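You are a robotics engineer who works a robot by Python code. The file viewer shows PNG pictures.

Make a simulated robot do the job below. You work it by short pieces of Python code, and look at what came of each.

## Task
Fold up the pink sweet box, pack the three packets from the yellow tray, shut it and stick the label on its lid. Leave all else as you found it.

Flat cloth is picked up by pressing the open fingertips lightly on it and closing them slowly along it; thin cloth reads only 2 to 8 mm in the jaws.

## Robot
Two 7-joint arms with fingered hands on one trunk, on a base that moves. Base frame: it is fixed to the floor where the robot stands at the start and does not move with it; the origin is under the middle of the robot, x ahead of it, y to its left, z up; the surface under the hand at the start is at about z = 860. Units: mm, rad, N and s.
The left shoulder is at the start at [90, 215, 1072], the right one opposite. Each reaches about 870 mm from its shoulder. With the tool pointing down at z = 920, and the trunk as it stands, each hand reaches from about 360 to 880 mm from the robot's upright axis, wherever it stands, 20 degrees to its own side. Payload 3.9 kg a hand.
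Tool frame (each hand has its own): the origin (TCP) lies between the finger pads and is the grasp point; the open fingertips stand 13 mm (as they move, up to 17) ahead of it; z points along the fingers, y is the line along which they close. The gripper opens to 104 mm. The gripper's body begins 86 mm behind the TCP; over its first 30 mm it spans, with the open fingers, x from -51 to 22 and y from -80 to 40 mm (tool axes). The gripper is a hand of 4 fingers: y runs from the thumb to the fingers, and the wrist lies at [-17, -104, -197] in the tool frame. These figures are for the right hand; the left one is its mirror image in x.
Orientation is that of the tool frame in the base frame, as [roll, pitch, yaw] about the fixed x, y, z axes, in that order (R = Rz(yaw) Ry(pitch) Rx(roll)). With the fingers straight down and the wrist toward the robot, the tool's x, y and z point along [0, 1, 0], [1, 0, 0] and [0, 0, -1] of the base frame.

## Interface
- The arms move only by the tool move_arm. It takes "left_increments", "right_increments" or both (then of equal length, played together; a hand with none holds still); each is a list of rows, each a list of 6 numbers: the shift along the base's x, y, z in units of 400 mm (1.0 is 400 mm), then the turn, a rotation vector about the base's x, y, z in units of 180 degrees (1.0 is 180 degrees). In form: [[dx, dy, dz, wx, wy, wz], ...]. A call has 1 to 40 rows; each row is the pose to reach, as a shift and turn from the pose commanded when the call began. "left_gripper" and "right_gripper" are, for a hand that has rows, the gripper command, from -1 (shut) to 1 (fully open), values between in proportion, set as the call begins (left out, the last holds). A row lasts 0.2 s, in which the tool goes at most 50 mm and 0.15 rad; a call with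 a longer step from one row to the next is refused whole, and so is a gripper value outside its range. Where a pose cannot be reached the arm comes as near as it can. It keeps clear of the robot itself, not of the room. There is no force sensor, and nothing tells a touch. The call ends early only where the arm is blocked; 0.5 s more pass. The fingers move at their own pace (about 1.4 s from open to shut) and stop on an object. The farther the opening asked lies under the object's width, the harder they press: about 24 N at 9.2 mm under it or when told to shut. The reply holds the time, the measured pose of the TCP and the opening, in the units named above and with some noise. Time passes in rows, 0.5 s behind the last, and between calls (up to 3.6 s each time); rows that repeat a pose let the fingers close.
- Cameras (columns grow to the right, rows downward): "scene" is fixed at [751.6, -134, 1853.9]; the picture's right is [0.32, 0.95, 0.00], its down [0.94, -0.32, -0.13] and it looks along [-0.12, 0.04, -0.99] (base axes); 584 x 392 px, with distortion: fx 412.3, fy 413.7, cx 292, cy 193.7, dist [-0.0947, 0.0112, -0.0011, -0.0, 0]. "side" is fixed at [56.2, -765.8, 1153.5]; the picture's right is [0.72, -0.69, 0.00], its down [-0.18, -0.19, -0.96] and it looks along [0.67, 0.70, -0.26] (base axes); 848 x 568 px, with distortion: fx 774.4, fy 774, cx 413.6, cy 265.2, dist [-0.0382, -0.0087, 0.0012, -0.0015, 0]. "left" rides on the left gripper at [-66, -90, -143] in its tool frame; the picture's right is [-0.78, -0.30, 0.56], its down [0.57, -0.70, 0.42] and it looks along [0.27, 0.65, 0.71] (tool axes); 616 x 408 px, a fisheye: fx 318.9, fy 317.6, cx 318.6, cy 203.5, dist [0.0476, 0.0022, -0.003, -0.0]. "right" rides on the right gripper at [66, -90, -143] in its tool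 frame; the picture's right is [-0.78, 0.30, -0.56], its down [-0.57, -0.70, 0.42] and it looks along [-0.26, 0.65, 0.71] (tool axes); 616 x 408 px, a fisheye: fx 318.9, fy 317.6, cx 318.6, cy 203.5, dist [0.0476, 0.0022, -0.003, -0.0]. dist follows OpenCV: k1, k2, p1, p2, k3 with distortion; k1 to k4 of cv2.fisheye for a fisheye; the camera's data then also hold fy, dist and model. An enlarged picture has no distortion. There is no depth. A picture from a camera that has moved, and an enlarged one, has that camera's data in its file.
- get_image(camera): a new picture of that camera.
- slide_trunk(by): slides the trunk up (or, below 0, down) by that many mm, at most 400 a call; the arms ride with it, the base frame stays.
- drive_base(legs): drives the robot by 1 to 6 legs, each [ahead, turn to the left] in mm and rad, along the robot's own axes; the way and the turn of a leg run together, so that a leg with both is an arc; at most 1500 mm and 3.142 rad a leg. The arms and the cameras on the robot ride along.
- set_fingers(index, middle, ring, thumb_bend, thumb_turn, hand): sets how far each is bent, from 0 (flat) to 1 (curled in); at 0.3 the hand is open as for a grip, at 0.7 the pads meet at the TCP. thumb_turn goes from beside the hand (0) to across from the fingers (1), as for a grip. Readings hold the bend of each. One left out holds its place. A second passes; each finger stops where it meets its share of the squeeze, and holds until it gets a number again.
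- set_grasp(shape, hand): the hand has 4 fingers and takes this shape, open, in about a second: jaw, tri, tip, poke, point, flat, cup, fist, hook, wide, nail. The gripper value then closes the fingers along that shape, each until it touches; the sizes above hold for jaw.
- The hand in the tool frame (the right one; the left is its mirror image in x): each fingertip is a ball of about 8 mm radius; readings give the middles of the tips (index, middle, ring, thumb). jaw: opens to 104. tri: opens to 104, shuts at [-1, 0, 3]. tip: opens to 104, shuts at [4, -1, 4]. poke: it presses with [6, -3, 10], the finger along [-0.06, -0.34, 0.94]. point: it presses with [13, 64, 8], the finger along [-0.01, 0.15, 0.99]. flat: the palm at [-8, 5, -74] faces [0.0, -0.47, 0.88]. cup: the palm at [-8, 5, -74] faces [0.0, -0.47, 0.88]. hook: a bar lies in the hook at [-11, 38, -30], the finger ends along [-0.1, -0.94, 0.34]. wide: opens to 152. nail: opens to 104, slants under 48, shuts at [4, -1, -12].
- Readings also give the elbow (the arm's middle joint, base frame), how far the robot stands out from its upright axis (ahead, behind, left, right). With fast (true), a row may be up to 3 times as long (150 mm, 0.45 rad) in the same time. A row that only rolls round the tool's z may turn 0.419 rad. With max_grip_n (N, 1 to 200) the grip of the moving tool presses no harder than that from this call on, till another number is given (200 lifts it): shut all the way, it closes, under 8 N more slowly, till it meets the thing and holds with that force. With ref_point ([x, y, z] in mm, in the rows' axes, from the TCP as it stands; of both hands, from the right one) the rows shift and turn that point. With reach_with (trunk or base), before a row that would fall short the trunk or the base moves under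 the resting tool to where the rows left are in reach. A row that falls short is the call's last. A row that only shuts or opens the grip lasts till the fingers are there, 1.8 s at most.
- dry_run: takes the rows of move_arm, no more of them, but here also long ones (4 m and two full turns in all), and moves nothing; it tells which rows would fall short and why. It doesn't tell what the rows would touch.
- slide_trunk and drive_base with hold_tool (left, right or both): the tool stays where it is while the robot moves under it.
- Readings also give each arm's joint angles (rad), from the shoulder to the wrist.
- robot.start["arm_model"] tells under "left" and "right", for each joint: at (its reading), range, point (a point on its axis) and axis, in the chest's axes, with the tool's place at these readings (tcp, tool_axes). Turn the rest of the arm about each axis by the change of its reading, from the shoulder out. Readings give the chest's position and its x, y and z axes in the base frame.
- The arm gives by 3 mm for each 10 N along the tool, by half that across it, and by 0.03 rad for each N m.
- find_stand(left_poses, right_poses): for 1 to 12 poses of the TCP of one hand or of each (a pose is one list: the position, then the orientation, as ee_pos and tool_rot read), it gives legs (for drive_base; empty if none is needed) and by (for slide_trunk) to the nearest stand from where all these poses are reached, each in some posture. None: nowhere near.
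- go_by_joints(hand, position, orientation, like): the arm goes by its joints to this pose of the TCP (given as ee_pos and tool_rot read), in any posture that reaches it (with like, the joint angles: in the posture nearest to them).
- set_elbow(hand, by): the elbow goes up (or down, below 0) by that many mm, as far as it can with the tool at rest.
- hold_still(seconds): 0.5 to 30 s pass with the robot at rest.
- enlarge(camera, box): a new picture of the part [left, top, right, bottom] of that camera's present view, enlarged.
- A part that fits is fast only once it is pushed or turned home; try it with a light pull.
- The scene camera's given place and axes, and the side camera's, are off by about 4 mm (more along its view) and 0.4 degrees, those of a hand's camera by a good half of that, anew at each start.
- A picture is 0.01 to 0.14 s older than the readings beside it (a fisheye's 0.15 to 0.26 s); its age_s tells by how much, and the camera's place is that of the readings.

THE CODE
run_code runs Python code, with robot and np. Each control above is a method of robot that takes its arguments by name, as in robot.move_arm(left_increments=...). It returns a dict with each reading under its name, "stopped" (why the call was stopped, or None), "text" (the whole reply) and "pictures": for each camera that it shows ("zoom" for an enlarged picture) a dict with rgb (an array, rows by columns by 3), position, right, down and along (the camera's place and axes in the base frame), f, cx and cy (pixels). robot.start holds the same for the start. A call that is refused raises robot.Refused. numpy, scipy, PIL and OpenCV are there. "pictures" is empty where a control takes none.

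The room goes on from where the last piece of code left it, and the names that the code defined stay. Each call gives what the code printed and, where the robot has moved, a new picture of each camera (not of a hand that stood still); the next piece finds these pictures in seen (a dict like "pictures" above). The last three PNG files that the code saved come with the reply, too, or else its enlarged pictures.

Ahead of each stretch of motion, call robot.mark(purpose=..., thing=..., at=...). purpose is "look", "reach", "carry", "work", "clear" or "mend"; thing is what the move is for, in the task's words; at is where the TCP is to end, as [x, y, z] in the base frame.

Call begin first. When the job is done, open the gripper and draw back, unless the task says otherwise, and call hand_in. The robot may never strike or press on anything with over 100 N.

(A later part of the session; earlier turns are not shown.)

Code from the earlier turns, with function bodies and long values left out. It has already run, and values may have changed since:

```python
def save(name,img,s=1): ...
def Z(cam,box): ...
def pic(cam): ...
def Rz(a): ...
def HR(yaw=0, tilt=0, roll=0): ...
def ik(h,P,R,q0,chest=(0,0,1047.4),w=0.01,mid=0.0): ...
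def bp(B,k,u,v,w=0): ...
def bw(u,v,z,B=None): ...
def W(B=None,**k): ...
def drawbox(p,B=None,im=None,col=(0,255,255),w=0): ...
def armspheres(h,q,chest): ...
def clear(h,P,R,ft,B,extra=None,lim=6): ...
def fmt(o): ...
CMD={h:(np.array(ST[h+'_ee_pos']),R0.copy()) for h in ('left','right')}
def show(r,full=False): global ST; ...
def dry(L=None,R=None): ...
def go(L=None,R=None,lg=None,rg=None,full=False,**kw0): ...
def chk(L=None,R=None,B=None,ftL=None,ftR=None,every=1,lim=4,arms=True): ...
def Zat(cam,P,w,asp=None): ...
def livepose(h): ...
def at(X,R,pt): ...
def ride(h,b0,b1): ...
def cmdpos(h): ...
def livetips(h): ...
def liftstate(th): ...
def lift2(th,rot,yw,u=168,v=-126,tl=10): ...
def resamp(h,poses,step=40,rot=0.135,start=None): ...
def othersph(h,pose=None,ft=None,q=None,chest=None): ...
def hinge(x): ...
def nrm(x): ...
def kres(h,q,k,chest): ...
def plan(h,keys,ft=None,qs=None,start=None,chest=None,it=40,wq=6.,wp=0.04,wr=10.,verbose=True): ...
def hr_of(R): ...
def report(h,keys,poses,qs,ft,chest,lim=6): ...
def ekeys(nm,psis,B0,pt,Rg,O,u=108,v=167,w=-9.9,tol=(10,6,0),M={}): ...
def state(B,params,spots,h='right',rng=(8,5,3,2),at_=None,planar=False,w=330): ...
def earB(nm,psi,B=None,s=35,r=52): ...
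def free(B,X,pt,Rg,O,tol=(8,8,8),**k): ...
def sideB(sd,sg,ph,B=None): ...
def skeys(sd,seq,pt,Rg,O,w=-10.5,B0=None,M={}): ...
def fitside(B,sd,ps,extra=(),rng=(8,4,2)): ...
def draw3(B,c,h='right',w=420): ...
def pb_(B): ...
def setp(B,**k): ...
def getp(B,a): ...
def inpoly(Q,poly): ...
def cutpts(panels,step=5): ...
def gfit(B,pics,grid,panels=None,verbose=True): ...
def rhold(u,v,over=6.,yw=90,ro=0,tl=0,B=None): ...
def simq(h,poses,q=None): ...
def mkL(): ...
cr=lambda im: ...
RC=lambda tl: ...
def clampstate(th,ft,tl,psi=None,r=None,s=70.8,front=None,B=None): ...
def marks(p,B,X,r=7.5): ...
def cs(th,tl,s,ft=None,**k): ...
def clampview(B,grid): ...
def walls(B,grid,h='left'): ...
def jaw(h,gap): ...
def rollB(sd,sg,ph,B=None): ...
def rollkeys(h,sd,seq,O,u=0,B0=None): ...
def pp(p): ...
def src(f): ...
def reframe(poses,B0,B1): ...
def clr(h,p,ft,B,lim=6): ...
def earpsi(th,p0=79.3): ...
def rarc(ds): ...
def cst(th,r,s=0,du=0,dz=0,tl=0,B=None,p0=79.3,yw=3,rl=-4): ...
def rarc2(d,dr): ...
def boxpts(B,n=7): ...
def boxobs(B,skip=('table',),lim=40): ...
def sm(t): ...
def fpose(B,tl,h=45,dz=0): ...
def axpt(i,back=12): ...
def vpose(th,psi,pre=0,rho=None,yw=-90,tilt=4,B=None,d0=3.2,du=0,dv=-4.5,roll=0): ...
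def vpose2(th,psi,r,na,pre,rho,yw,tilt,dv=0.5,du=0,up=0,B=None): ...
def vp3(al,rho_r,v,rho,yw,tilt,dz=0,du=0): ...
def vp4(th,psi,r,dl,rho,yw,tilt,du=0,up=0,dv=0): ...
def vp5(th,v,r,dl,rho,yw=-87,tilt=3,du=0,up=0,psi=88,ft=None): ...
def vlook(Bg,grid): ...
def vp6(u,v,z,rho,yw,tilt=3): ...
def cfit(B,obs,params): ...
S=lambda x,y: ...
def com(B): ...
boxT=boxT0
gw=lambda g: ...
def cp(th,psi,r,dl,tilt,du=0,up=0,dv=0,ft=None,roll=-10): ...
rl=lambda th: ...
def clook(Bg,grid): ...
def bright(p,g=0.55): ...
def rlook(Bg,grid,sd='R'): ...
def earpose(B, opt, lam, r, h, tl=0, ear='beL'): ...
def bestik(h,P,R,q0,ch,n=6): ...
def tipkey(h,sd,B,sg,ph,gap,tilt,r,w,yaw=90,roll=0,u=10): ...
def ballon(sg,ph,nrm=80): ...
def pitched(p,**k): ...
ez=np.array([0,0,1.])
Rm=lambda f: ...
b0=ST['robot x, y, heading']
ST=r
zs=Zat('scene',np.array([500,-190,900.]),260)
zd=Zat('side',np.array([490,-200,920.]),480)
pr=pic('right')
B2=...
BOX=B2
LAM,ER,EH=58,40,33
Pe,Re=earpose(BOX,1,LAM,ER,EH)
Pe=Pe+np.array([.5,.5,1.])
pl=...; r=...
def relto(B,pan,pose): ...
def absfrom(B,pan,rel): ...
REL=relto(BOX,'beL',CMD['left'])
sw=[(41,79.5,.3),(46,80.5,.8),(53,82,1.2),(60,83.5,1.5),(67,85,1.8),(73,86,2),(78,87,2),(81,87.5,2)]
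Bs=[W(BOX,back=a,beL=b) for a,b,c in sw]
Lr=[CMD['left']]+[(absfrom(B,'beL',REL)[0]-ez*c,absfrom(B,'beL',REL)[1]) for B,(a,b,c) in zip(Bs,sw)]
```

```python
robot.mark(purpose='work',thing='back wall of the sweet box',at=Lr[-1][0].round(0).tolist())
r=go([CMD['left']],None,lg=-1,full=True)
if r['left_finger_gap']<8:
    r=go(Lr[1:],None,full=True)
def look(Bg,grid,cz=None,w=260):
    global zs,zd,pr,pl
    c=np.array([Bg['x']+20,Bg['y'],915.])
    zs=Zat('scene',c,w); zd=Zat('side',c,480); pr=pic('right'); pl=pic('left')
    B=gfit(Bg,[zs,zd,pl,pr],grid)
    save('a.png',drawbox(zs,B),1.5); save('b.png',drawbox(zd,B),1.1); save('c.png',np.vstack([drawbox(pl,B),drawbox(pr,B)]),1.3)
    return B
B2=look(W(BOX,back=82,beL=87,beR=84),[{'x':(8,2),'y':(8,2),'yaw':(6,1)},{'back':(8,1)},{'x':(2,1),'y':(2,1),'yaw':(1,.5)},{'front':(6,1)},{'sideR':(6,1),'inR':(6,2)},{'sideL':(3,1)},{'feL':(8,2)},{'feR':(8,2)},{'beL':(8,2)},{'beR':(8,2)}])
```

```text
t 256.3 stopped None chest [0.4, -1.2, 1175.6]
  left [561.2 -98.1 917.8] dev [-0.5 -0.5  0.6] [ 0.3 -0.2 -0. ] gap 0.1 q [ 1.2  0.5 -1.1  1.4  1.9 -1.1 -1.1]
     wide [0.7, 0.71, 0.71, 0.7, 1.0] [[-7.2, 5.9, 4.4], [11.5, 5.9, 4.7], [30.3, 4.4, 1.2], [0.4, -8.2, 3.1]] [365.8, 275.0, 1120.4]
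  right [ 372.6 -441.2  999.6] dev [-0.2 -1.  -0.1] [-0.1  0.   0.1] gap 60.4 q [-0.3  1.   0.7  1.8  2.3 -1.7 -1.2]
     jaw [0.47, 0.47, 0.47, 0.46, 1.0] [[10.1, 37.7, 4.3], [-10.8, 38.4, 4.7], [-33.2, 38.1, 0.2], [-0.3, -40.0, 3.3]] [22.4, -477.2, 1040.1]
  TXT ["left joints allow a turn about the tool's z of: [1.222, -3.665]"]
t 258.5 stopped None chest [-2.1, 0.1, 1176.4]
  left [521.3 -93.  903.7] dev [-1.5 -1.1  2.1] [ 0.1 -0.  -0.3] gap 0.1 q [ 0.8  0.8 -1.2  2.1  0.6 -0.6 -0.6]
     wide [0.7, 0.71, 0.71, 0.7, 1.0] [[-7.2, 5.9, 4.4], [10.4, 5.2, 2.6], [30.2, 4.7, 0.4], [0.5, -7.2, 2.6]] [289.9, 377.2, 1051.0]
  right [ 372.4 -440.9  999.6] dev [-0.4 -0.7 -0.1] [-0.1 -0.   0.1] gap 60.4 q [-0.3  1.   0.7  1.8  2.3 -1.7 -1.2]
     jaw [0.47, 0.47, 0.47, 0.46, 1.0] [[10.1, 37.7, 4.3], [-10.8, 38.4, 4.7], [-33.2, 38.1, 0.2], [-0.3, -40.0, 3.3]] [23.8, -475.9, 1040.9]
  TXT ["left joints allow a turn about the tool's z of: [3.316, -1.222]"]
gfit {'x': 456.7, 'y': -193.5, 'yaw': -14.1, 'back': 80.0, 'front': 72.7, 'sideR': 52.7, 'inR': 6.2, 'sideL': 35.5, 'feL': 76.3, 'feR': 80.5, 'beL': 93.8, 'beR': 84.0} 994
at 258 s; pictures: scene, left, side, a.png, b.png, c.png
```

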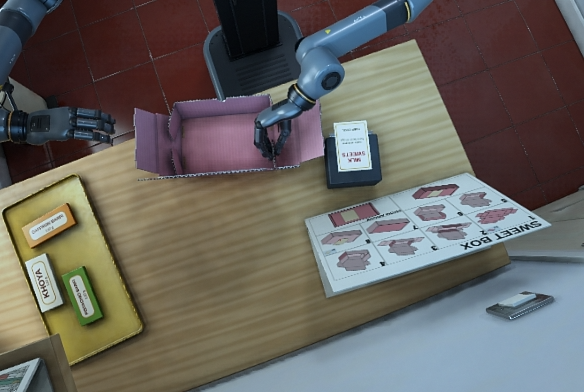

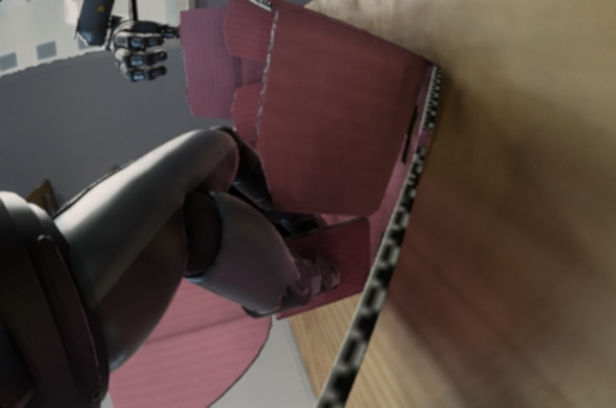

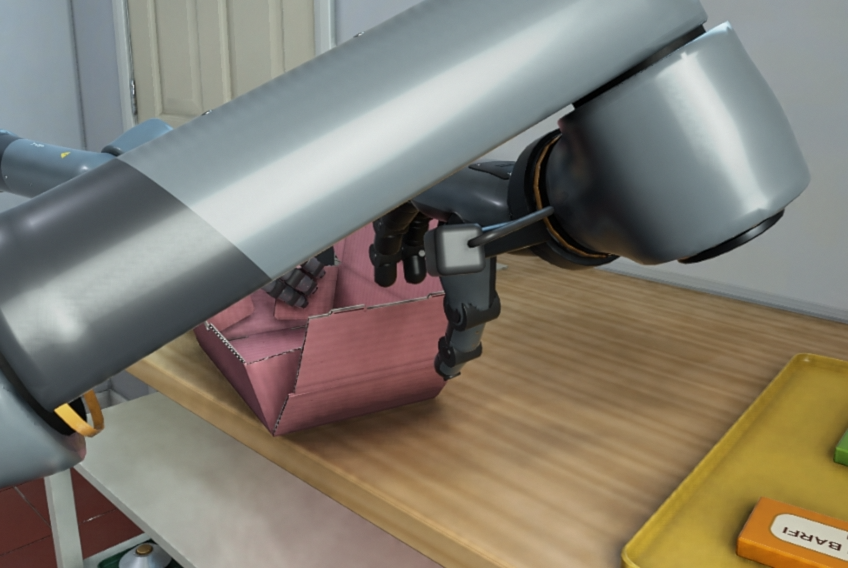

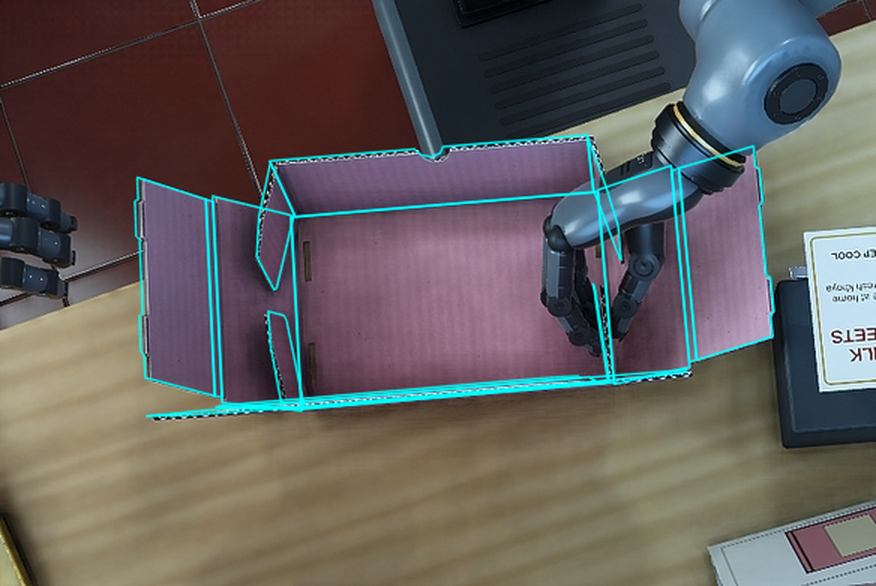

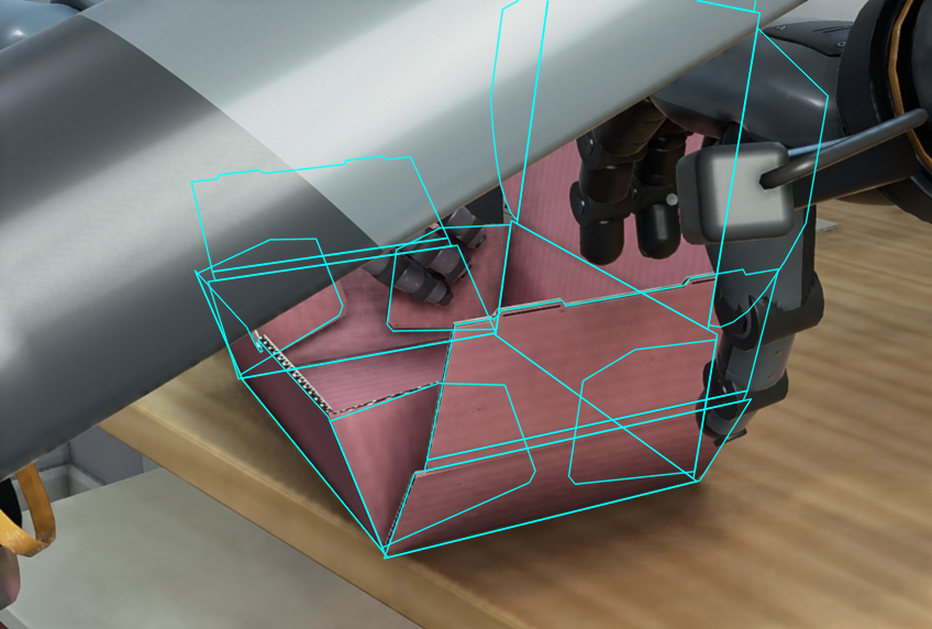

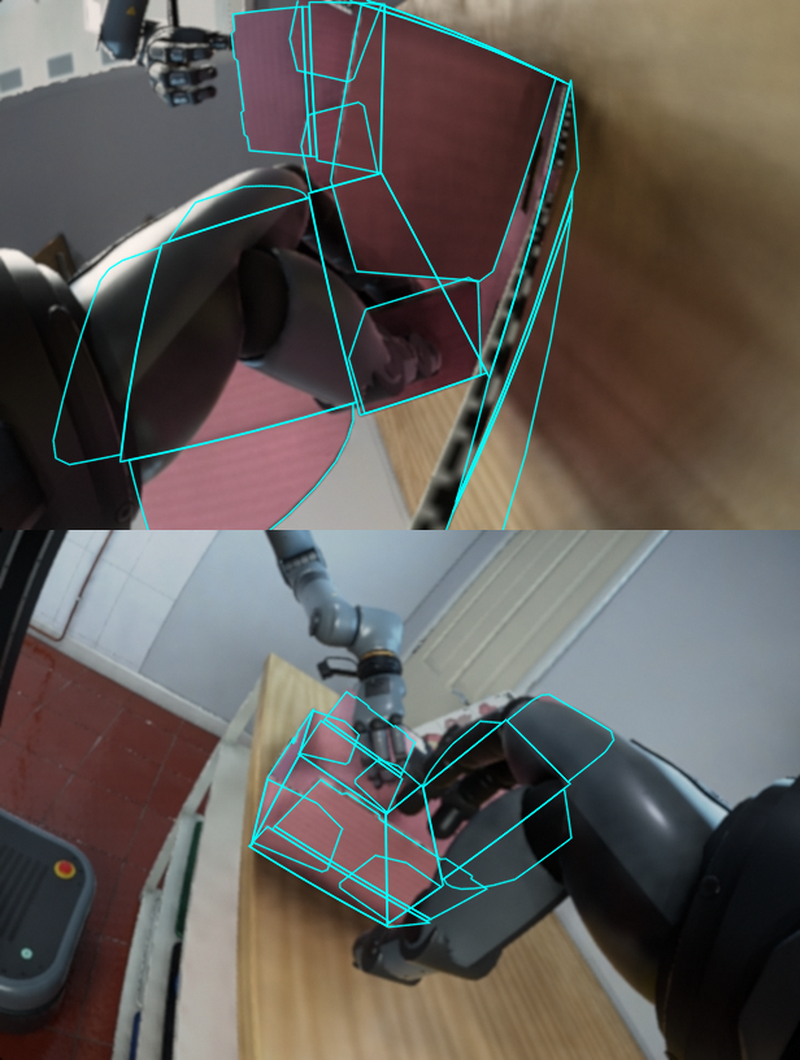

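```python
BOX=B2
P,R=livepose('left'); X=[P+R@t for t in livetips('left')]
T=boxT(BOX)['beL']; print(((np.array(X)-T[1])@T[0]-[74,113.3,0]).round(1), (T[0].T@R).round(2))
print(clr('left',(P,R),livetips('left'),BOX,15))
REL=relto(BOX,'beL',CMD['left'])
for th in (83,86,88,90):
  for fr in (73,80,86):
    B=W(BOX,back=th,front=fr); p=absfrom(B,'beL',REL)
    print(th,fr,p[0].round(1),hr_of(p[1]),fmt({k:v for k,v in clear('left',p[0]+ez*2,p[1],livetips('left'),B,None,10)[0].items() if k[1]!='beL'}))
z1=Zat('scene',bp(BOX,'feL',-130,140),90); save('a.png',z1['rgb'],1.4)
z2=Z('left',[130,0,470,330]); save('b.png',bright(z2['rgb']) if callable(bright) else z2['rgb'],1.1)
```

```text
[[27.3 43.3  3. ]
 [43.1 34.5  3.9]
 [60.7 27.1  4.9]
 [34.1 38.5 -9.3]] [[ 0.9 -0.  -0.5]
 [-0.5  0.2 -0.8]
 [ 0.1  1.   0.1]]
indextip/beL:-6 middletip/beL:-5 ringtip/beL:-4 index/beL:-4 middle/beL:-2 ring/beL:-1 thumbtip/beL:-1 thumb/beL:3 palm/feL:13 thumb/feL:14
83 73 [520.8 -91.4 899.7] [-110.    0.   52.] palm/feL:6
83 80 [520.8 -91.4 899.7] [-110.    0.   52.] palm/feL:8
83 86 [520.8 -91.4 899.7] [-110.    0.   52.] 
86 73 [518.9 -90.9 897.8] [-110.   -0.   55.] palm/feL:-1 thumb/feL:6
86 80 [518.9 -90.9 897.8] [-110.   -0.   55.] palm/feL:2 thumb/feL:7
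86 86 [518.9 -90.9 897.8] [-110.   -0.   55.] palm/feL:5 thumb/feL:8
88 73 [517.7 -90.6 896.4] [-110.   -0.   57.] palm/feL:-5 thumb/feL:4
88 80 [517.7 -90.6 896.4] [-110.   -0.   57.] palm/feL:-2 thumb/feL:5
88 86 [517.7 -90.6 896.4] [-110.   -0.   57.] palm/feL:0 thumb/feL:6
90 73 [516.5 -90.3 895. ] [-110.   -1.   59.] palm/feL:-9 thumb/feL:3
90 80 [516.5 -90.3 895. ] [-110.   -1.   59.] palm/feL:-6 thumb/feL:3
90 86 [516.5 -90.3 895. ] [-110.   -1.   59.] palm/feL:-4 thumb/feL:4
Traceback (most recent call last):
  File "code208", line 12, in <module>
    z2=Z('left',[130,0,470,330]); save('b.png',bright(z2['rgb']) if callable(bright) else z2['rgb'],1.1)
                                               ~~~~~~^^^^^^^^^^^
  File "code187", line 5, in bright
    q=dict(p); q['rgb']=(255*(p['rgb']/255.)**g).astype(np.uint8); return q
ValueError: dictionary update sequence element #0 has length 616; 2 is required
at 258 s; pictures: scene, side, a.png
```

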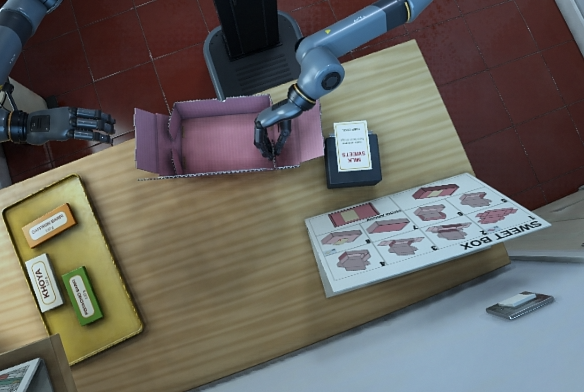

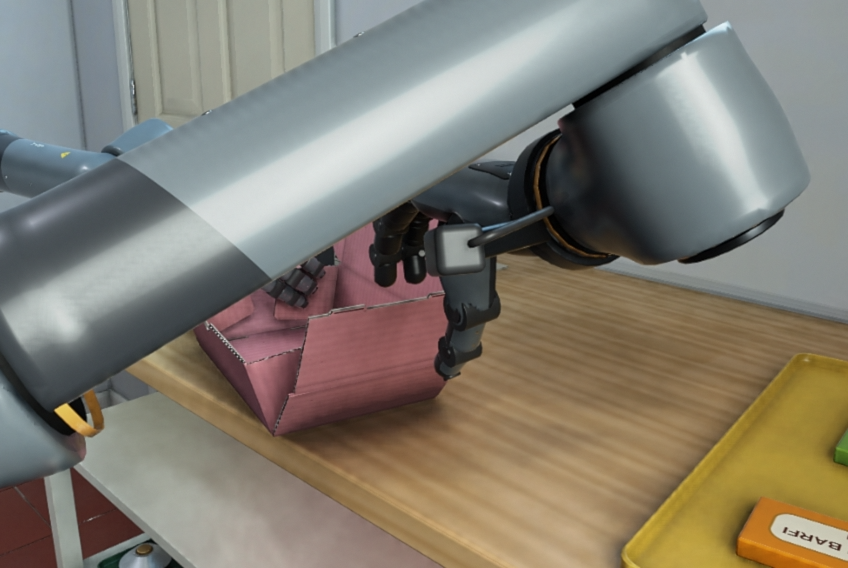

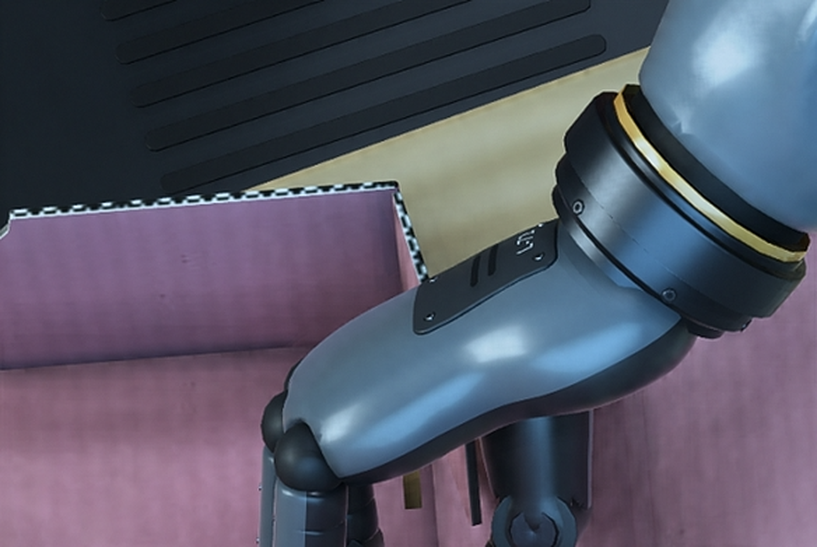

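```python
BOX=W(BOX,beL=88.)
REL=relto(BOX,'beL',CMD['left'])
Lr=[absfrom(W(BOX,back=th),'beL',REL) for th in (82.5,85,87,88)]
Bt=W(BOX,back=88)
(Ph,Rh),Bk,ft=tipkey('right','R',Bt,52.7,14.3,60,25,*ballon(52.7,14.3))
hov=(Ph+ez*12,Rh); print(hov[0])
Rr=resamp('right',[hov],step=13)
chk(Lr,Rr,[W(BOX,back=th) for th in (82.5,85,87,88)],lim=10)
if dry(Lr,Rr):
    robot.mark(purpose='work',thing='back and front wall of the sweet box',at=Lr[-1][0].round(0).tolist())
    r=go(Lr,Rr,full=True)
    B2=look(W(BOX,back=87,front=80),[{'x':(6,2),'y':(6,2),'yaw':(4,1)},{'back':(5,1)},{'front':(10,1)},{'x':(2,1),'y':(2,1),'yaw':(1,.5)},{'sideR':(6,1),'inR':(6,2)},{'sideL':(3,1)},{'feL':(8,2)},{'feR':(8,2)},{'beR':(8,2)}])
```

```text
[ 400.6 -414.2  988.7]
0  |L indextip/beL:-3 middletip/beL:-3 thumbtip/beL:-3 ringtip/beL:-3 index/beL:-1 thumb/beL:0 ring/beL:1 middle/beL:1 palm/feL:5 thumb/feL:10 |R  
1  |L indextip/beL:-3 middletip/beL:-3 thumbtip/beL:-3 ringtip/beL:-3 index/beL:-1 palm/feL:-0 thumb/beL:0 ring/beL:1 middle/beL:1 thumb/feL:6 |R  
2  |L palm/feL:-5 indextip/beL:-3 middletip/beL:-3 thumbtip/beL:-3 ringtip/beL:-3 index/beL:-1 thumb/beL:0 ring/beL:1 middle/beL:1 thumb/feL:4 |R  
3  |L palm/feL:-7 indextip/beL:-3 middletip/beL:-3 thumbtip/beL:-3 ringtip/beL:-3 index/beL:-1 thumb/beL:0 ring/beL:1 middle/beL:1 thumb/feL:4 |R middletip/inR:10 indextip/inR:10 
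q end [ 0.7  0.8 -1.2  2.1  0.3 -0.5 -0.6] [-0.2  1.1  0.6  1.8  2.2 -1.7 -1.2]
DRY ['every row is in reach']
t 259.8 stopped None chest [-1.9, -0.0, 1176.4]
  left [517.4 -92.2 900.9] dev [-0.3 -1.6  4.5] [-0.2  0.2 -0.3] gap 0.1 q [ 0.7  0.8 -1.2  2.1  0.4 -0.5 -0.6]
     wide [0.7, 0.71, 0.71, 0.7, 1.0] [[-7.2, 5.9, 4.4], [10.7, 6.7, 3.8], [30.4, 5.6, 1.6], [0.3, -8.4, 1.9]] [264.9, 382.5, 1019.0]
  right [ 399.7 -414.2  989.2] dev [-0.9  0.   0.5] [-0.2  0.2  0.2] gap 60.4 q [-0.2  1.   0.6  1.8  2.2 -1.7 -1.2]
     jaw [0.47, 0.47, 0.47, 0.46, 1.0] [[10.1, 37.7, 4.3], [-10.8, 38.4, 4.7], [-33.2, 38.1, 0.2], [-0.3, -40.0, 3.3]] [46.6, -479.6, 1048.1]
  TXT ["left joints allow a turn about the tool's z of: [2.967, -1.047]", "right joints allow a turn about the tool's z of: [4.538, -1.92]"]
gfit {'x': 457.0, 'y': -192.1, 'yaw': -13.8, 'back': 86.7, 'front': 72.7, 'sideR': 53.1, 'inR': 4.2, 'sideL': 36.1, 'feL': 86.9, 'feR': 79.3, 'beR': 87.5} 859
at 260 s; pictures: scene, right, left, side, a.png, b.png, c.png
```

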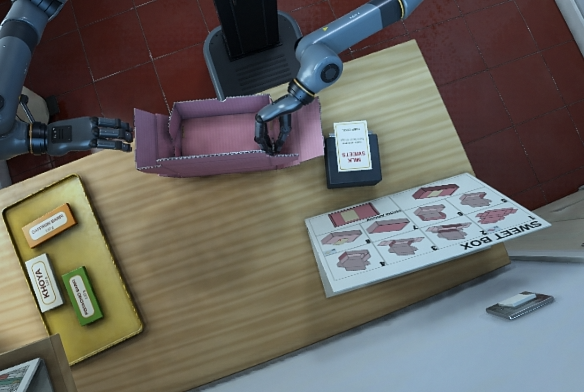

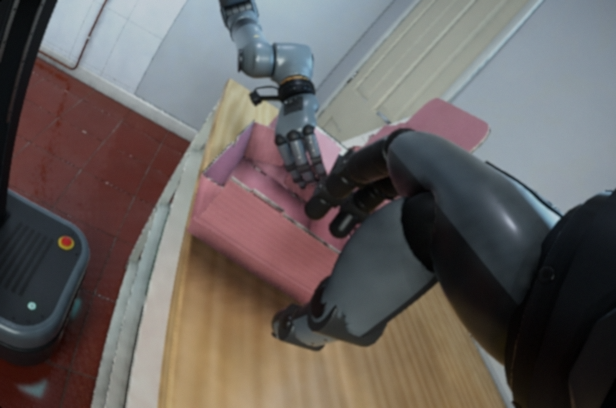

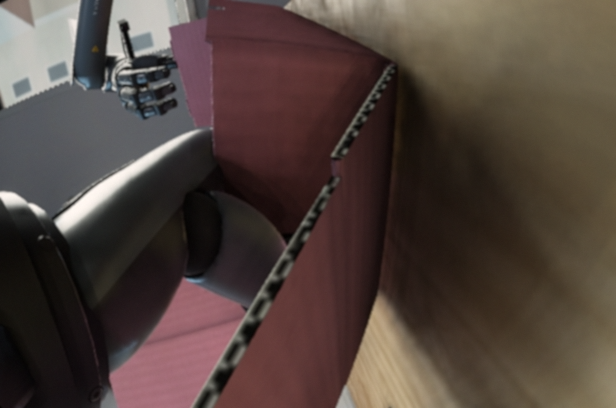

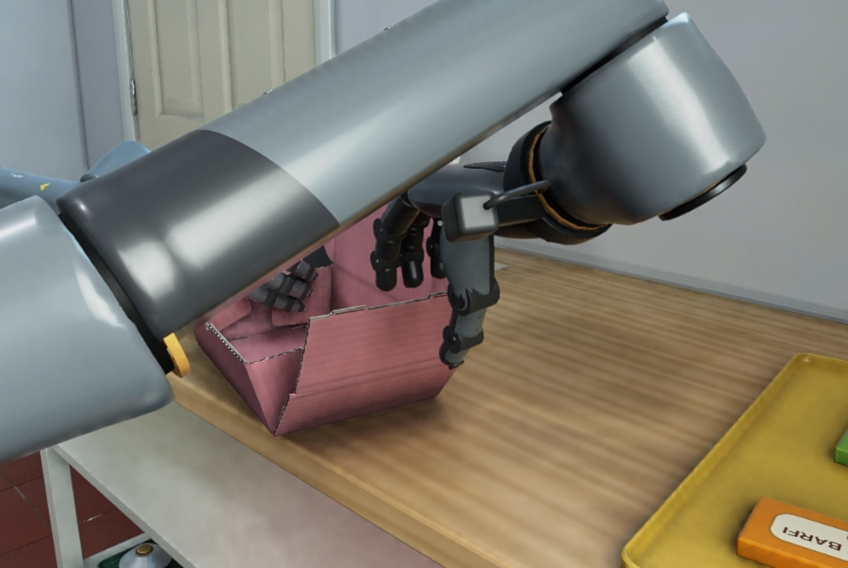

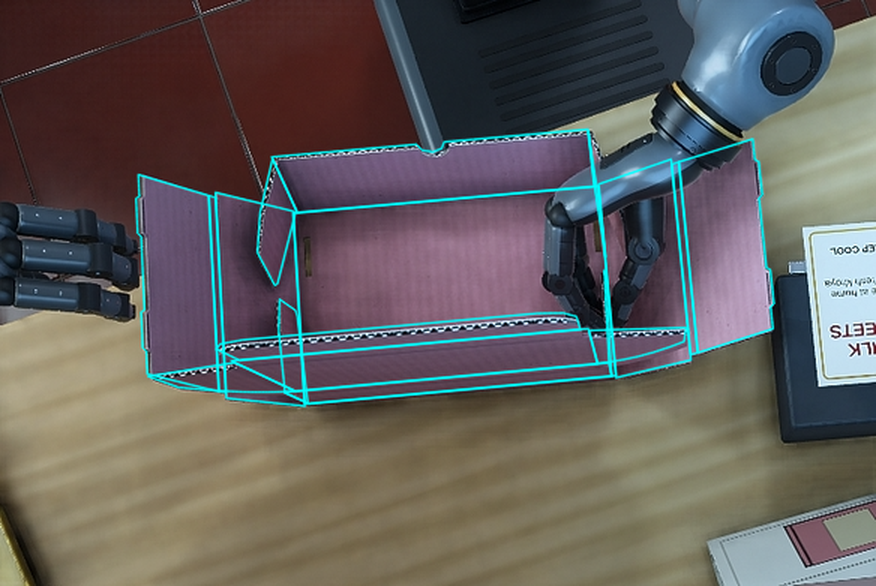

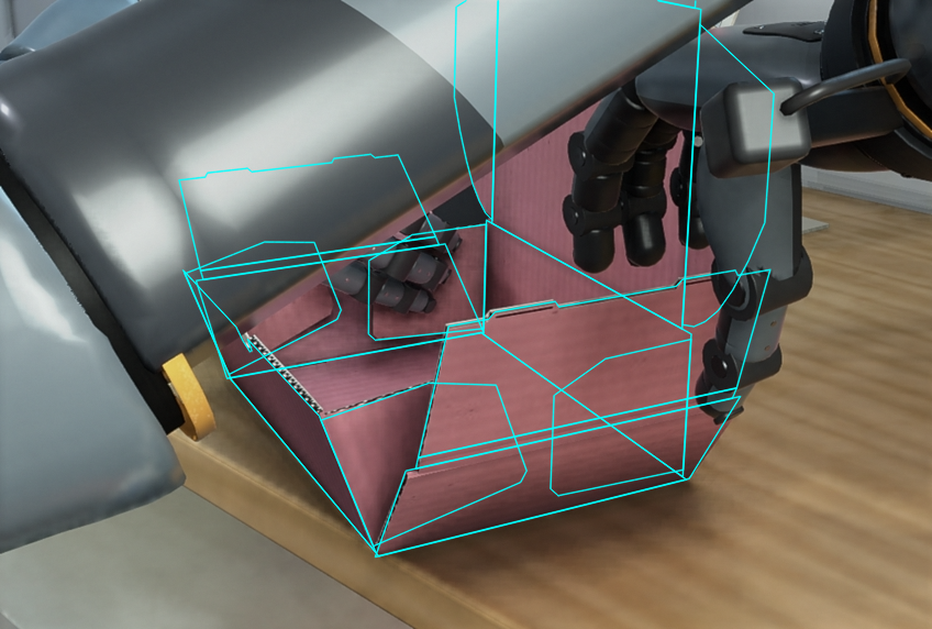

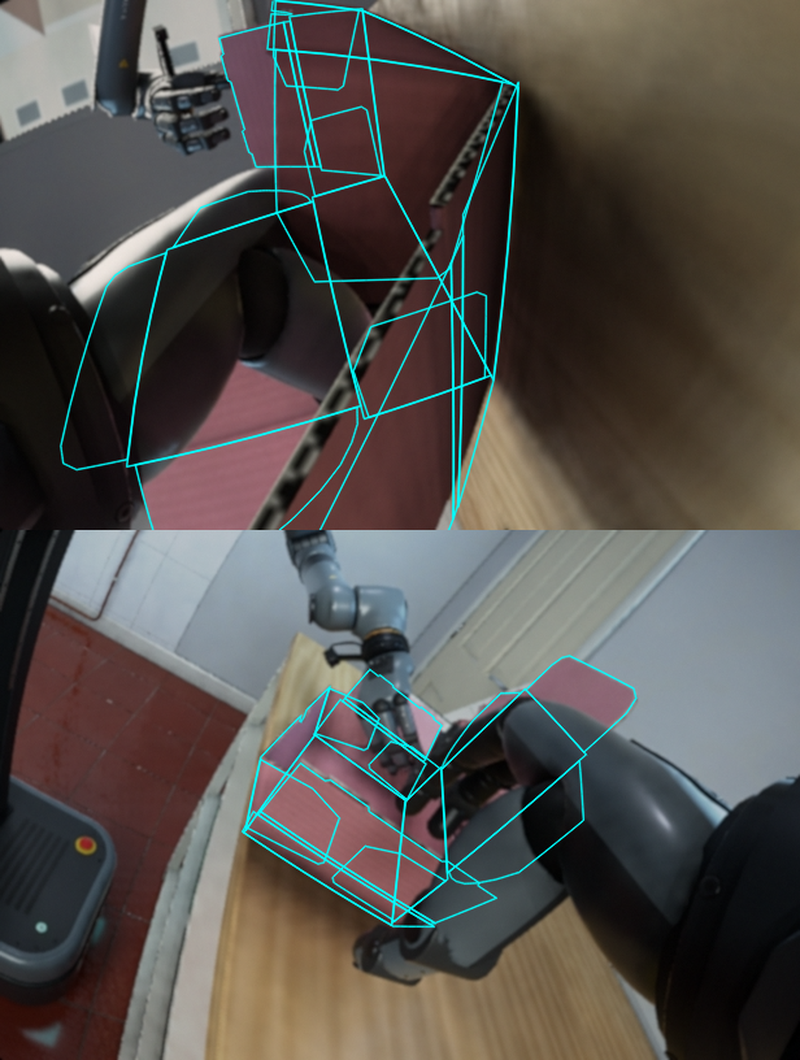

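```python
BOX=W(B2,feL=78.,beL=88.)
ev=Rz(np.radians(BOX['yaw']))@np.array([0,1,0.]); eu=Rz(np.radians(BOX['yaw']))@np.array([1,0,0.])
ch=np.array(ST['chest position']); ftR=jaw('right',60); OL=othersph('left')
for yw in (90,75,60):
  for tl in (25,10):
    for rl in (0,-15):
      s=''
      for fr in (70,90):
        B=W(BOX,front=fr); R=HR(BOX['yaw']+yw,tl,rl)
        P,R=at(bp(B,'front',-(74+60),-18,-9.2),R,ftR[2])
        q,e,a,PP=ik('right',P,R,np.array(ST['right_joint angles']),ch,0.02)
        o,S,N=clear('right',P,R,ftR,B,armspheres('right',q,ch),5)
        d=(np.linalg.norm(S[:,None,:3]-OL[None,:,:3],axis=-1)-S[:,3:4]-OL[:,3]).min()
        s+=f' | {P.round(0)} e{e:.0f} q{q.round(1)} HH{d:.0f} {fmt(o)}'
      print(yw,tl,rl,s)
```

```text
90 25 0  | [ 312. -210.  900.] e0 q[-0.6  0.8  0.4  2.5  1.9 -1.3 -1.1] HH105 ring/front:-4 ringtip/front:0 | [ 332. -215.  907.] e0 q[-0.5  0.8  0.3  2.4  1.9 -1.3 -1. ] HH97 ring/front:-0 ringtip/front:0
90 25 -15  | [ 314. -207.  892.] e3 q[-1.1  1.5  0.6  2.5  2.6 -0.5 -1.8] HH106 ring/front:-1 ringtip/front:0 | [ 333. -212.  899.] e0 q[-1.   1.4  0.5  2.5  2.4 -0.5 -1.6] HH98 ringtip/front:0 ring/front:1
90 10 0  | [ 312. -213.  909.] e6 q[-1.1  1.7  0.8  2.5  2.3 -0.7 -1.1] HH101 ring/front:-4 ringtip/front:0 | [ 331. -218.  916.] e0 q[-0.9  1.6  0.6  2.5  2.2 -0.7 -1. ] HH92 ring/front:-0 ringtip/front:0
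90 10 -15  | [ 313. -212.  901.] e32 q[-1.1  1.6  0.7  2.5  2.2 -0.5 -1.3] HH103 ring/front:-1 ringtip/front:0 | [ 332. -216.  908.] e24 q[-1.1  1.7  0.7  2.5  2.2 -0.5 -1.3] HH94 ringtip/front:0 ring/front:1
75 25 0  | [ 307. -199.  900.] e10 q[-1.1  1.5  0.6  2.5  2.5 -0.4 -1.5] HH105 ring/front:-4 ringtip/front:0 | [ 326. -204.  907.] e3 q[-1.1  1.5  0.7  2.5  2.5 -0.4 -1.4] HH97 ring/front:-0 ringtip/front:0
75 25 -15  | [ 310. -196.  892.] e26 q[-1.1  1.5  0.5  2.5  2.8 -0.2 -2. ] HH105 ring/front:-2 ringtip/front:0 | [ 329. -201.  899.] e20 q[-1.1  1.6  0.5  2.5  2.8 -0.2 -1.9] HH95 ringtip/front:0 ring/front:1
75 10 0  | [ 306. -201.  909.] e33 q[-1.1  1.7  0.7  2.5  2.2 -0.5 -0.9] HH100 ring/front:-5 ringtip/front:0 | [ 325. -206.  916.] e24 q[-1.1  1.7  0.8  2.5  2.1 -0.5 -0.8] HH92 ring/front:-1 ringtip/front:0
75 10 -15  | [ 307. -200.  901.] e62 q[-1.1  1.9  0.5  2.5  2.8  0.1 -1.8] HH101 ring/front:-2 ringtip/front:0 | [ 327. -205.  908.] e52 q[-1.1  1.7  0.6  2.5  2.  -0.3 -1. ] HH93 ringtip/front:0 ring/front:1
60 25 0  | [ 305. -187.  900.] e32 q[-1.1  1.6  0.5  2.5  2.8 -0.2 -1.7] HH102 ring/front:-4 ringtip/front:0 | [ 324. -192.  907.] e26 q[-1.1  1.6  0.6  2.5  2.8 -0.1 -1.6] HH91 ring/front:-0 ringtip/front:0
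60 25 -15  | [ 308. -185.  892.] e54 q[-1.   1.4  0.3  2.5  2.8 -0.1 -2.1] HH100 ring/front:-2 ringtip/front:0 | [ 328. -189.  899.] e50 q[-1.   1.5  0.4  2.5  2.8 -0.  -1.9] HH88 ringtip/front:0 ring/front:1
60 10 0  | [ 303. -189.  909.] e59 q[-1.1  1.7  0.6  2.5  2.  -0.3 -0.7] HH99 ring/front:-6 ringtip/front:0 | [ 323. -193.  916.] e53 q[-1.1  1.7  0.7  2.5  1.9 -0.3 -0.5] HH87 ring/front:-2 ringtip/front:0
60 10 -15  | [ 305. -188.  901.] e99 q[-0.4 -0.4 -0.2  2.5  0.1 -1.6 -1.1] HH98 ring/front:-4 ringtip/front:0 | [ 324. -193.  908.] e86 q[-0.3 -0.4 -0.1  2.5  0.2 -1.7 -1. ] HH86 ring/front:-0 ringtip/front:0
at 260 s; pictures: none, as the robot has not moved
```

```python
for yw in (90,105):
  for tl in (30,40):
    for rl in (0,10):
      s=''
      for fr in (70,90):
        B=W(BOX,front=fr); R=HR(BOX['yaw']+yw,tl,rl)
        P,R=at(bp(B,'front',-(74+62),-20,-9.2),R,ftR[2])
        q,e,a,PP=ik('right',P,R,np.array(ST['right_joint angles']),ch,0.02)
        o,S,N=clear('right',P,R,ftR,B,armspheres('right',q,ch),12)
        s+=f' | {P.round(0)} e{e:.0f} q{q.round(1)} {fmt(o)}'
      print(yw,tl,rl,s)
```

```text
90 30 0  | [ 311. -211.  899.] e0 q[-0.6  0.7  0.4  2.4  1.9 -1.3 -1.2] ring/front:-3 ringtip/front:0 | [ 332. -216.  906.] e0 q[-0.5  0.8  0.4  2.4  2.  -1.3 -1.1] ring/front:-0 ringtip/front:0 wrist/inR:1
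90 30 10  | [ 311. -214.  904.] e0 q[-0.5  0.8  0.3  2.3  2.1 -1.4 -1.1] wrist/inR:-9 ring/front:-5 ringtip/front:0 | [ 332. -219.  911.] e0 q[-0.4  0.9  0.3  2.3  2.1 -1.4 -1. ] wrist/inR:-15 ring/front:-1 ringtip/front:0
90 40 0  | [ 312. -207.  894.] e0 q[-0.6  0.7  0.3  2.3  2.1 -1.3 -1.3] ring/front:-3 ringtip/front:0 | [ 332. -212.  901.] e0 q[-0.5  0.7  0.3  2.3  2.1 -1.3 -1.3] wrist/inR:-4 ring/front:-0 ringtip/front:0 palm/inR:7
90 40 10  | [ 312. -211.  898.] e0 q[-0.5  0.7  0.3  2.2  2.2 -1.4 -1.2] wrist/inR:-8 ring/front:-5 ringtip/front:0 palm/inR:3 | [ 332. -216.  905.] e0 q[-0.4  0.8  0.3  2.2  2.2 -1.4 -1.2] wrist/inR:-27 palm/inR:-4 ring/front:-1 ringtip/front:0
105 30 0  | [ 319. -220.  899.] e0 q[-0.4  0.8  0.3  2.3  2.1 -1.5 -1.2] wrist/inR:-21 ring/front:-3 ringtip/front:0 thumb/front:2 thumb/feR:2 | [ 339. -225.  906.] e0 q[-0.3  0.9  0.3  2.2  2.1 -1.5 -1.2] wrist/inR:-18 ring/front:-0 ringtip/front:0 thumb/front:3 thumb/feR:3
105 30 10  | [ 320. -223.  904.] e0 q[-0.3  0.9  0.2  2.2  2.1 -1.6 -1.1] wrist/inR:-24 thumb/front:-5 thumb/feR:-5 ring/front:-5 ringtip/front:0 cam/inR:12 | [ 340. -228.  911.] e0 q[-0.2  0.9  0.2  2.1  2.1 -1.6 -1.1] wrist/inR:-18 thumb/feR:-4 thumb/front:-4 ring/front:-1 ringtip/front:0
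105 40 0  | [ 319. -217.  894.] e0 q[-0.4  0.8  0.3  2.2  2.2 -1.5 -1.3] wrist/inR:-25 palm/inR:-4 ring/front:-4 ringtip/front:0 thumb/front:3 thumb/feR:3 | [ 339. -222.  901.] e0 q[-0.3  0.8  0.3  2.1  2.2 -1.5 -1.3] wrist/inR:-31 palm/inR:-6 ring/front:-1 ringtip/front:0 thumb/front:4 thumb/feR:4 cam/inR:8
105 40 10  | [ 320. -220.  898.] e0 q[-0.3  0.8  0.2  2.1  2.2 -1.6 -1.2] wrist/inR:-34 ring/front:-5 palm/inR:-5 thumb/front:-3 thumb/feR:-3 ringtip/front:0 cam/inR:3 wrist/rimR:10 | [ 340. -225.  905.] e0 q[-0.2  0.8  0.2  2.   2.2 -1.7 -1.2] wrist/inR:-32 thumb/front:-5 thumb/feR:-5 cam/inR:-4 palm/inR:-2 ring/front:-1 ringtip/front:0
at 260 s; pictures: none, as the robot has not moved
```

```python
RF=HR(BOX['yaw']+89,26,-1)
def fpush(fr,off=0,h=62): 
    B=W(BOX,front=fr); return at(bp(B,'front',-(74+h),-24,-9.2-off),RF,ftR[2])
p0=fpush(72,7); 
PR,RR=CMD['right']
w1=(bw(-95,-222,992),RF); w2=(bw(-132,-180,975),RF); w3=(p0[0]-ev*25+ez*22,RF)
Rr=resamp('right',[w1,w2,w3,p0],step=42)+[fpush(76),fpush(82),fpush(87),fpush(89.5)]
Bs=[BOX]*(len(Rr)-4)+[W(BOX,front=f) for f in (76,82,87,89.5)]
BL88=W(BOX,back=88); REL=relto(BL88,'beL',CMD['left'])
Lr=[absfrom(W(BOX,back=th),'beL',REL) for th in (86,84.5)]
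chk(Lr,Rr,[W(b,back=84) for b in Bs],lim=14)
print(dry(Lr,Rr))
```

```text
0  |L thumbtip/beL:-3 palm/feL:-3 indextip/beL:-1 ringtip/beL:-0 middletip/beL:0 thumb/beL:0 index/beL:1 ring/beL:3 middle/beL:4 thumb/feL:7 thumb/sideL:12 |R indextip/inR:9 middletip/inR:9 index/inR:14 
1  |L thumbtip/beL:-3 indextip/beL:-1 ringtip/beL:-0 middletip/beL:0 thumb/beL:0 index/beL:1 palm/feL:1 ring/beL:3 middle/beL:4 thumb/feL:8 thumb/sideL:13 |R middletip/inR:13 
2  |L thumbtip/beL:-3 indextip/beL:-1 ringtip/beL:-0 middletip/beL:0 thumb/beL:0 index/beL:1 palm/feL:1 ring/beL:3 middle/beL:4 thumb/feL:8 thumb/sideL:13 |R  
3  |L thumbtip/beL:-3 indextip/beL:-1 ringtip/beL:-0 middletip/beL:0 thumb/beL:0 index/beL:1 palm/feL:1 ring/beL:3 middle/beL:4 thumb/feL:8 thumb/sideL:13 |R  
4  |L thumbtip/beL:-3 indextip/beL:-1 ringtip/beL:-0 middletip/beL:0 thumb/beL:0 index/beL:1 palm/feL:1 ring/beL:3 middle/beL:4 thumb/feL:8 thumb/sideL:13 |R  
5  |L thumbtip/beL:-3 indextip/beL:-1 ringtip/beL:-0 middletip/beL:0 thumb/beL:0 index/beL:1 palm/feL:1 ring/beL:3 middle/beL:4 thumb/feL:8 thumb/sideL:13 |R  
6  |L thumbtip/beL:-3 indextip/beL:-1 ringtip/beL:-0 middletip/beL:0 thumb/beL:0 index/beL:1 palm/feL:1 ring/beL:3 middle/beL:4 thumb/feL:8 thumb/sideL:13 |R ringtip/front:11 
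7  |L thumbtip/beL:-3 indextip/beL:-1 ringtip/beL:-0 middletip/beL:0 thumb/beL:0 index/beL:1 palm/feL:1 ring/beL:3 middle/beL:4 thumb/feL:8 thumb/sideL:13 |R ring/front:4 ringtip/front:7 
8  |L thumbtip/beL:-3 indextip/beL:-1 ringtip/beL:-0 middletip/beL:0 thumb/beL:0 index/beL:1 palm/feL:1 ring/beL:3 middle/beL:4 thumb/feL:9 thumb/sideL:13 |R ring/front:-2 ringtip/front:-0 
9  |L thumbtip/beL:-3 indextip/beL:-1 ringtip/beL:-0 middletip/beL:0 thumb/beL:0 index/beL:1 ring/beL:3 middle/beL:4 palm/feL:4 thumb/feL:10 thumb/sideL:13 |R ring/front:-1 ringtip/front:-0 
10  |L thumbtip/beL:-3 indextip/beL:-1 ringtip/beL:-0 middletip/beL:0 thumb/beL:0 index/beL:1 ring/beL:3 middle/beL:4 palm/feL:6 thumb/feL:11 thumb/sideL:13 |R ring/front:-1 ringtip/front:0 
11  |L thumbtip/beL:-3 indextip/beL:-1 ringtip/beL:-0 middletip/beL:0 thumb/beL:0 index/beL:1 ring/beL:3 middle/beL:4 palm/feL:7 thumb/feL:10 thumb/sideL:13 |R ring/front:-0 ringtip/front:0 wrist/inR:12 
q end [ 0.8  0.8 -1.2  2.1  0.5 -0.5 -0.6] [-0.6  0.9  0.4  2.4  1.9 -1.2 -1.1]
DRY ['every row is in reach']
True
at 260 s; pictures: scene, side
```

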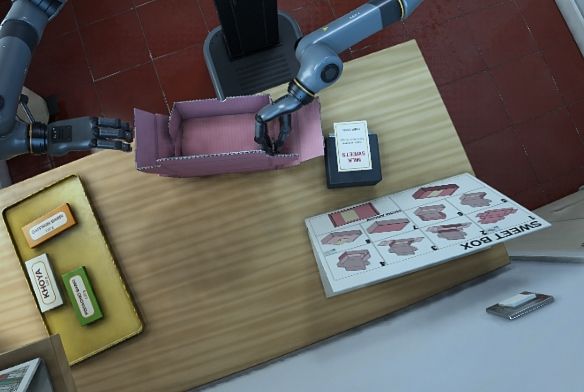

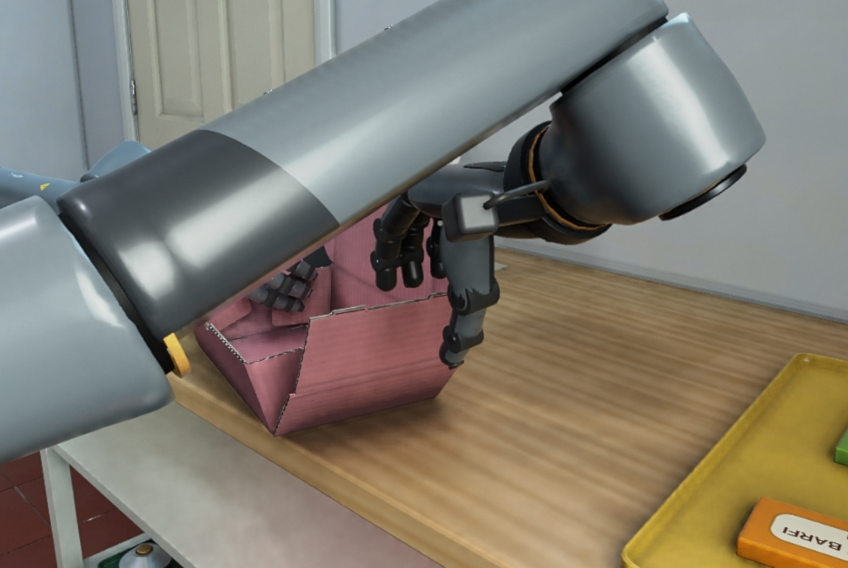

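```python
Rr=Rr[:-4]+[fpush(76,h=61),fpush(82,h=60),fpush(87,h=60),fpush(89.5,h=60)]
Lr=[absfrom(W(BOX,back=th),'beL',REL) for th in (86,84)]
robot.mark(purpose='work',thing='front wall of the sweet box',at=Rr[-1][0].round(0).tolist())
r=go(Lr,Rr)
B2=look(W(BOX,back=84,front=87),[{'x':(6,2),'y':(6,2),'yaw':(4,1)},{'back':(5,1)},{'front':(10,1)},{'x':(2,1),'y':(2,1),'yaw':(1,.5)},{'sideR':(6,1),'inR':(6,2)},{'feL':(8,2)},{'feR':(8,2)},{'beR':(8,2)}])
```

```text
t 262.6 stopped None chest [-1.0, -1.1, 1174.3]
  left [520.3 -90.6 901.7] dev [0.1 0.6 2.6] [ 0.1 -0.4 -0.2] gap 0.1 q [ 0.8  0.8 -1.2  2.1  0.5 -0.5 -0.6]
  right [ 329.1 -218.1  904.8] dev [-0.3  1.5 -0.9] [-0.2 -0.  -0. ] gap 60.4 q [-0.6  0.7  0.4  2.5  1.9 -1.3 -1.1]
  TXT ["left joints allow a turn about the tool's z of: [3.142, -1.222]", "right joints allow a turn about the tool's z of: [0.175, -2.269]"]
gfit {'x': 464.0, 'y': -196.1, 'yaw': -10.4, 'back': 84.0, 'front': 79.0, 'sideR': 50.9, 'inR': 7.4, 'feL': 74.9, 'feR': 79.5, 'beR': 80.7} 768
at 263 s; pictures: scene, right, left, side, a.png, b.png, c.png
```

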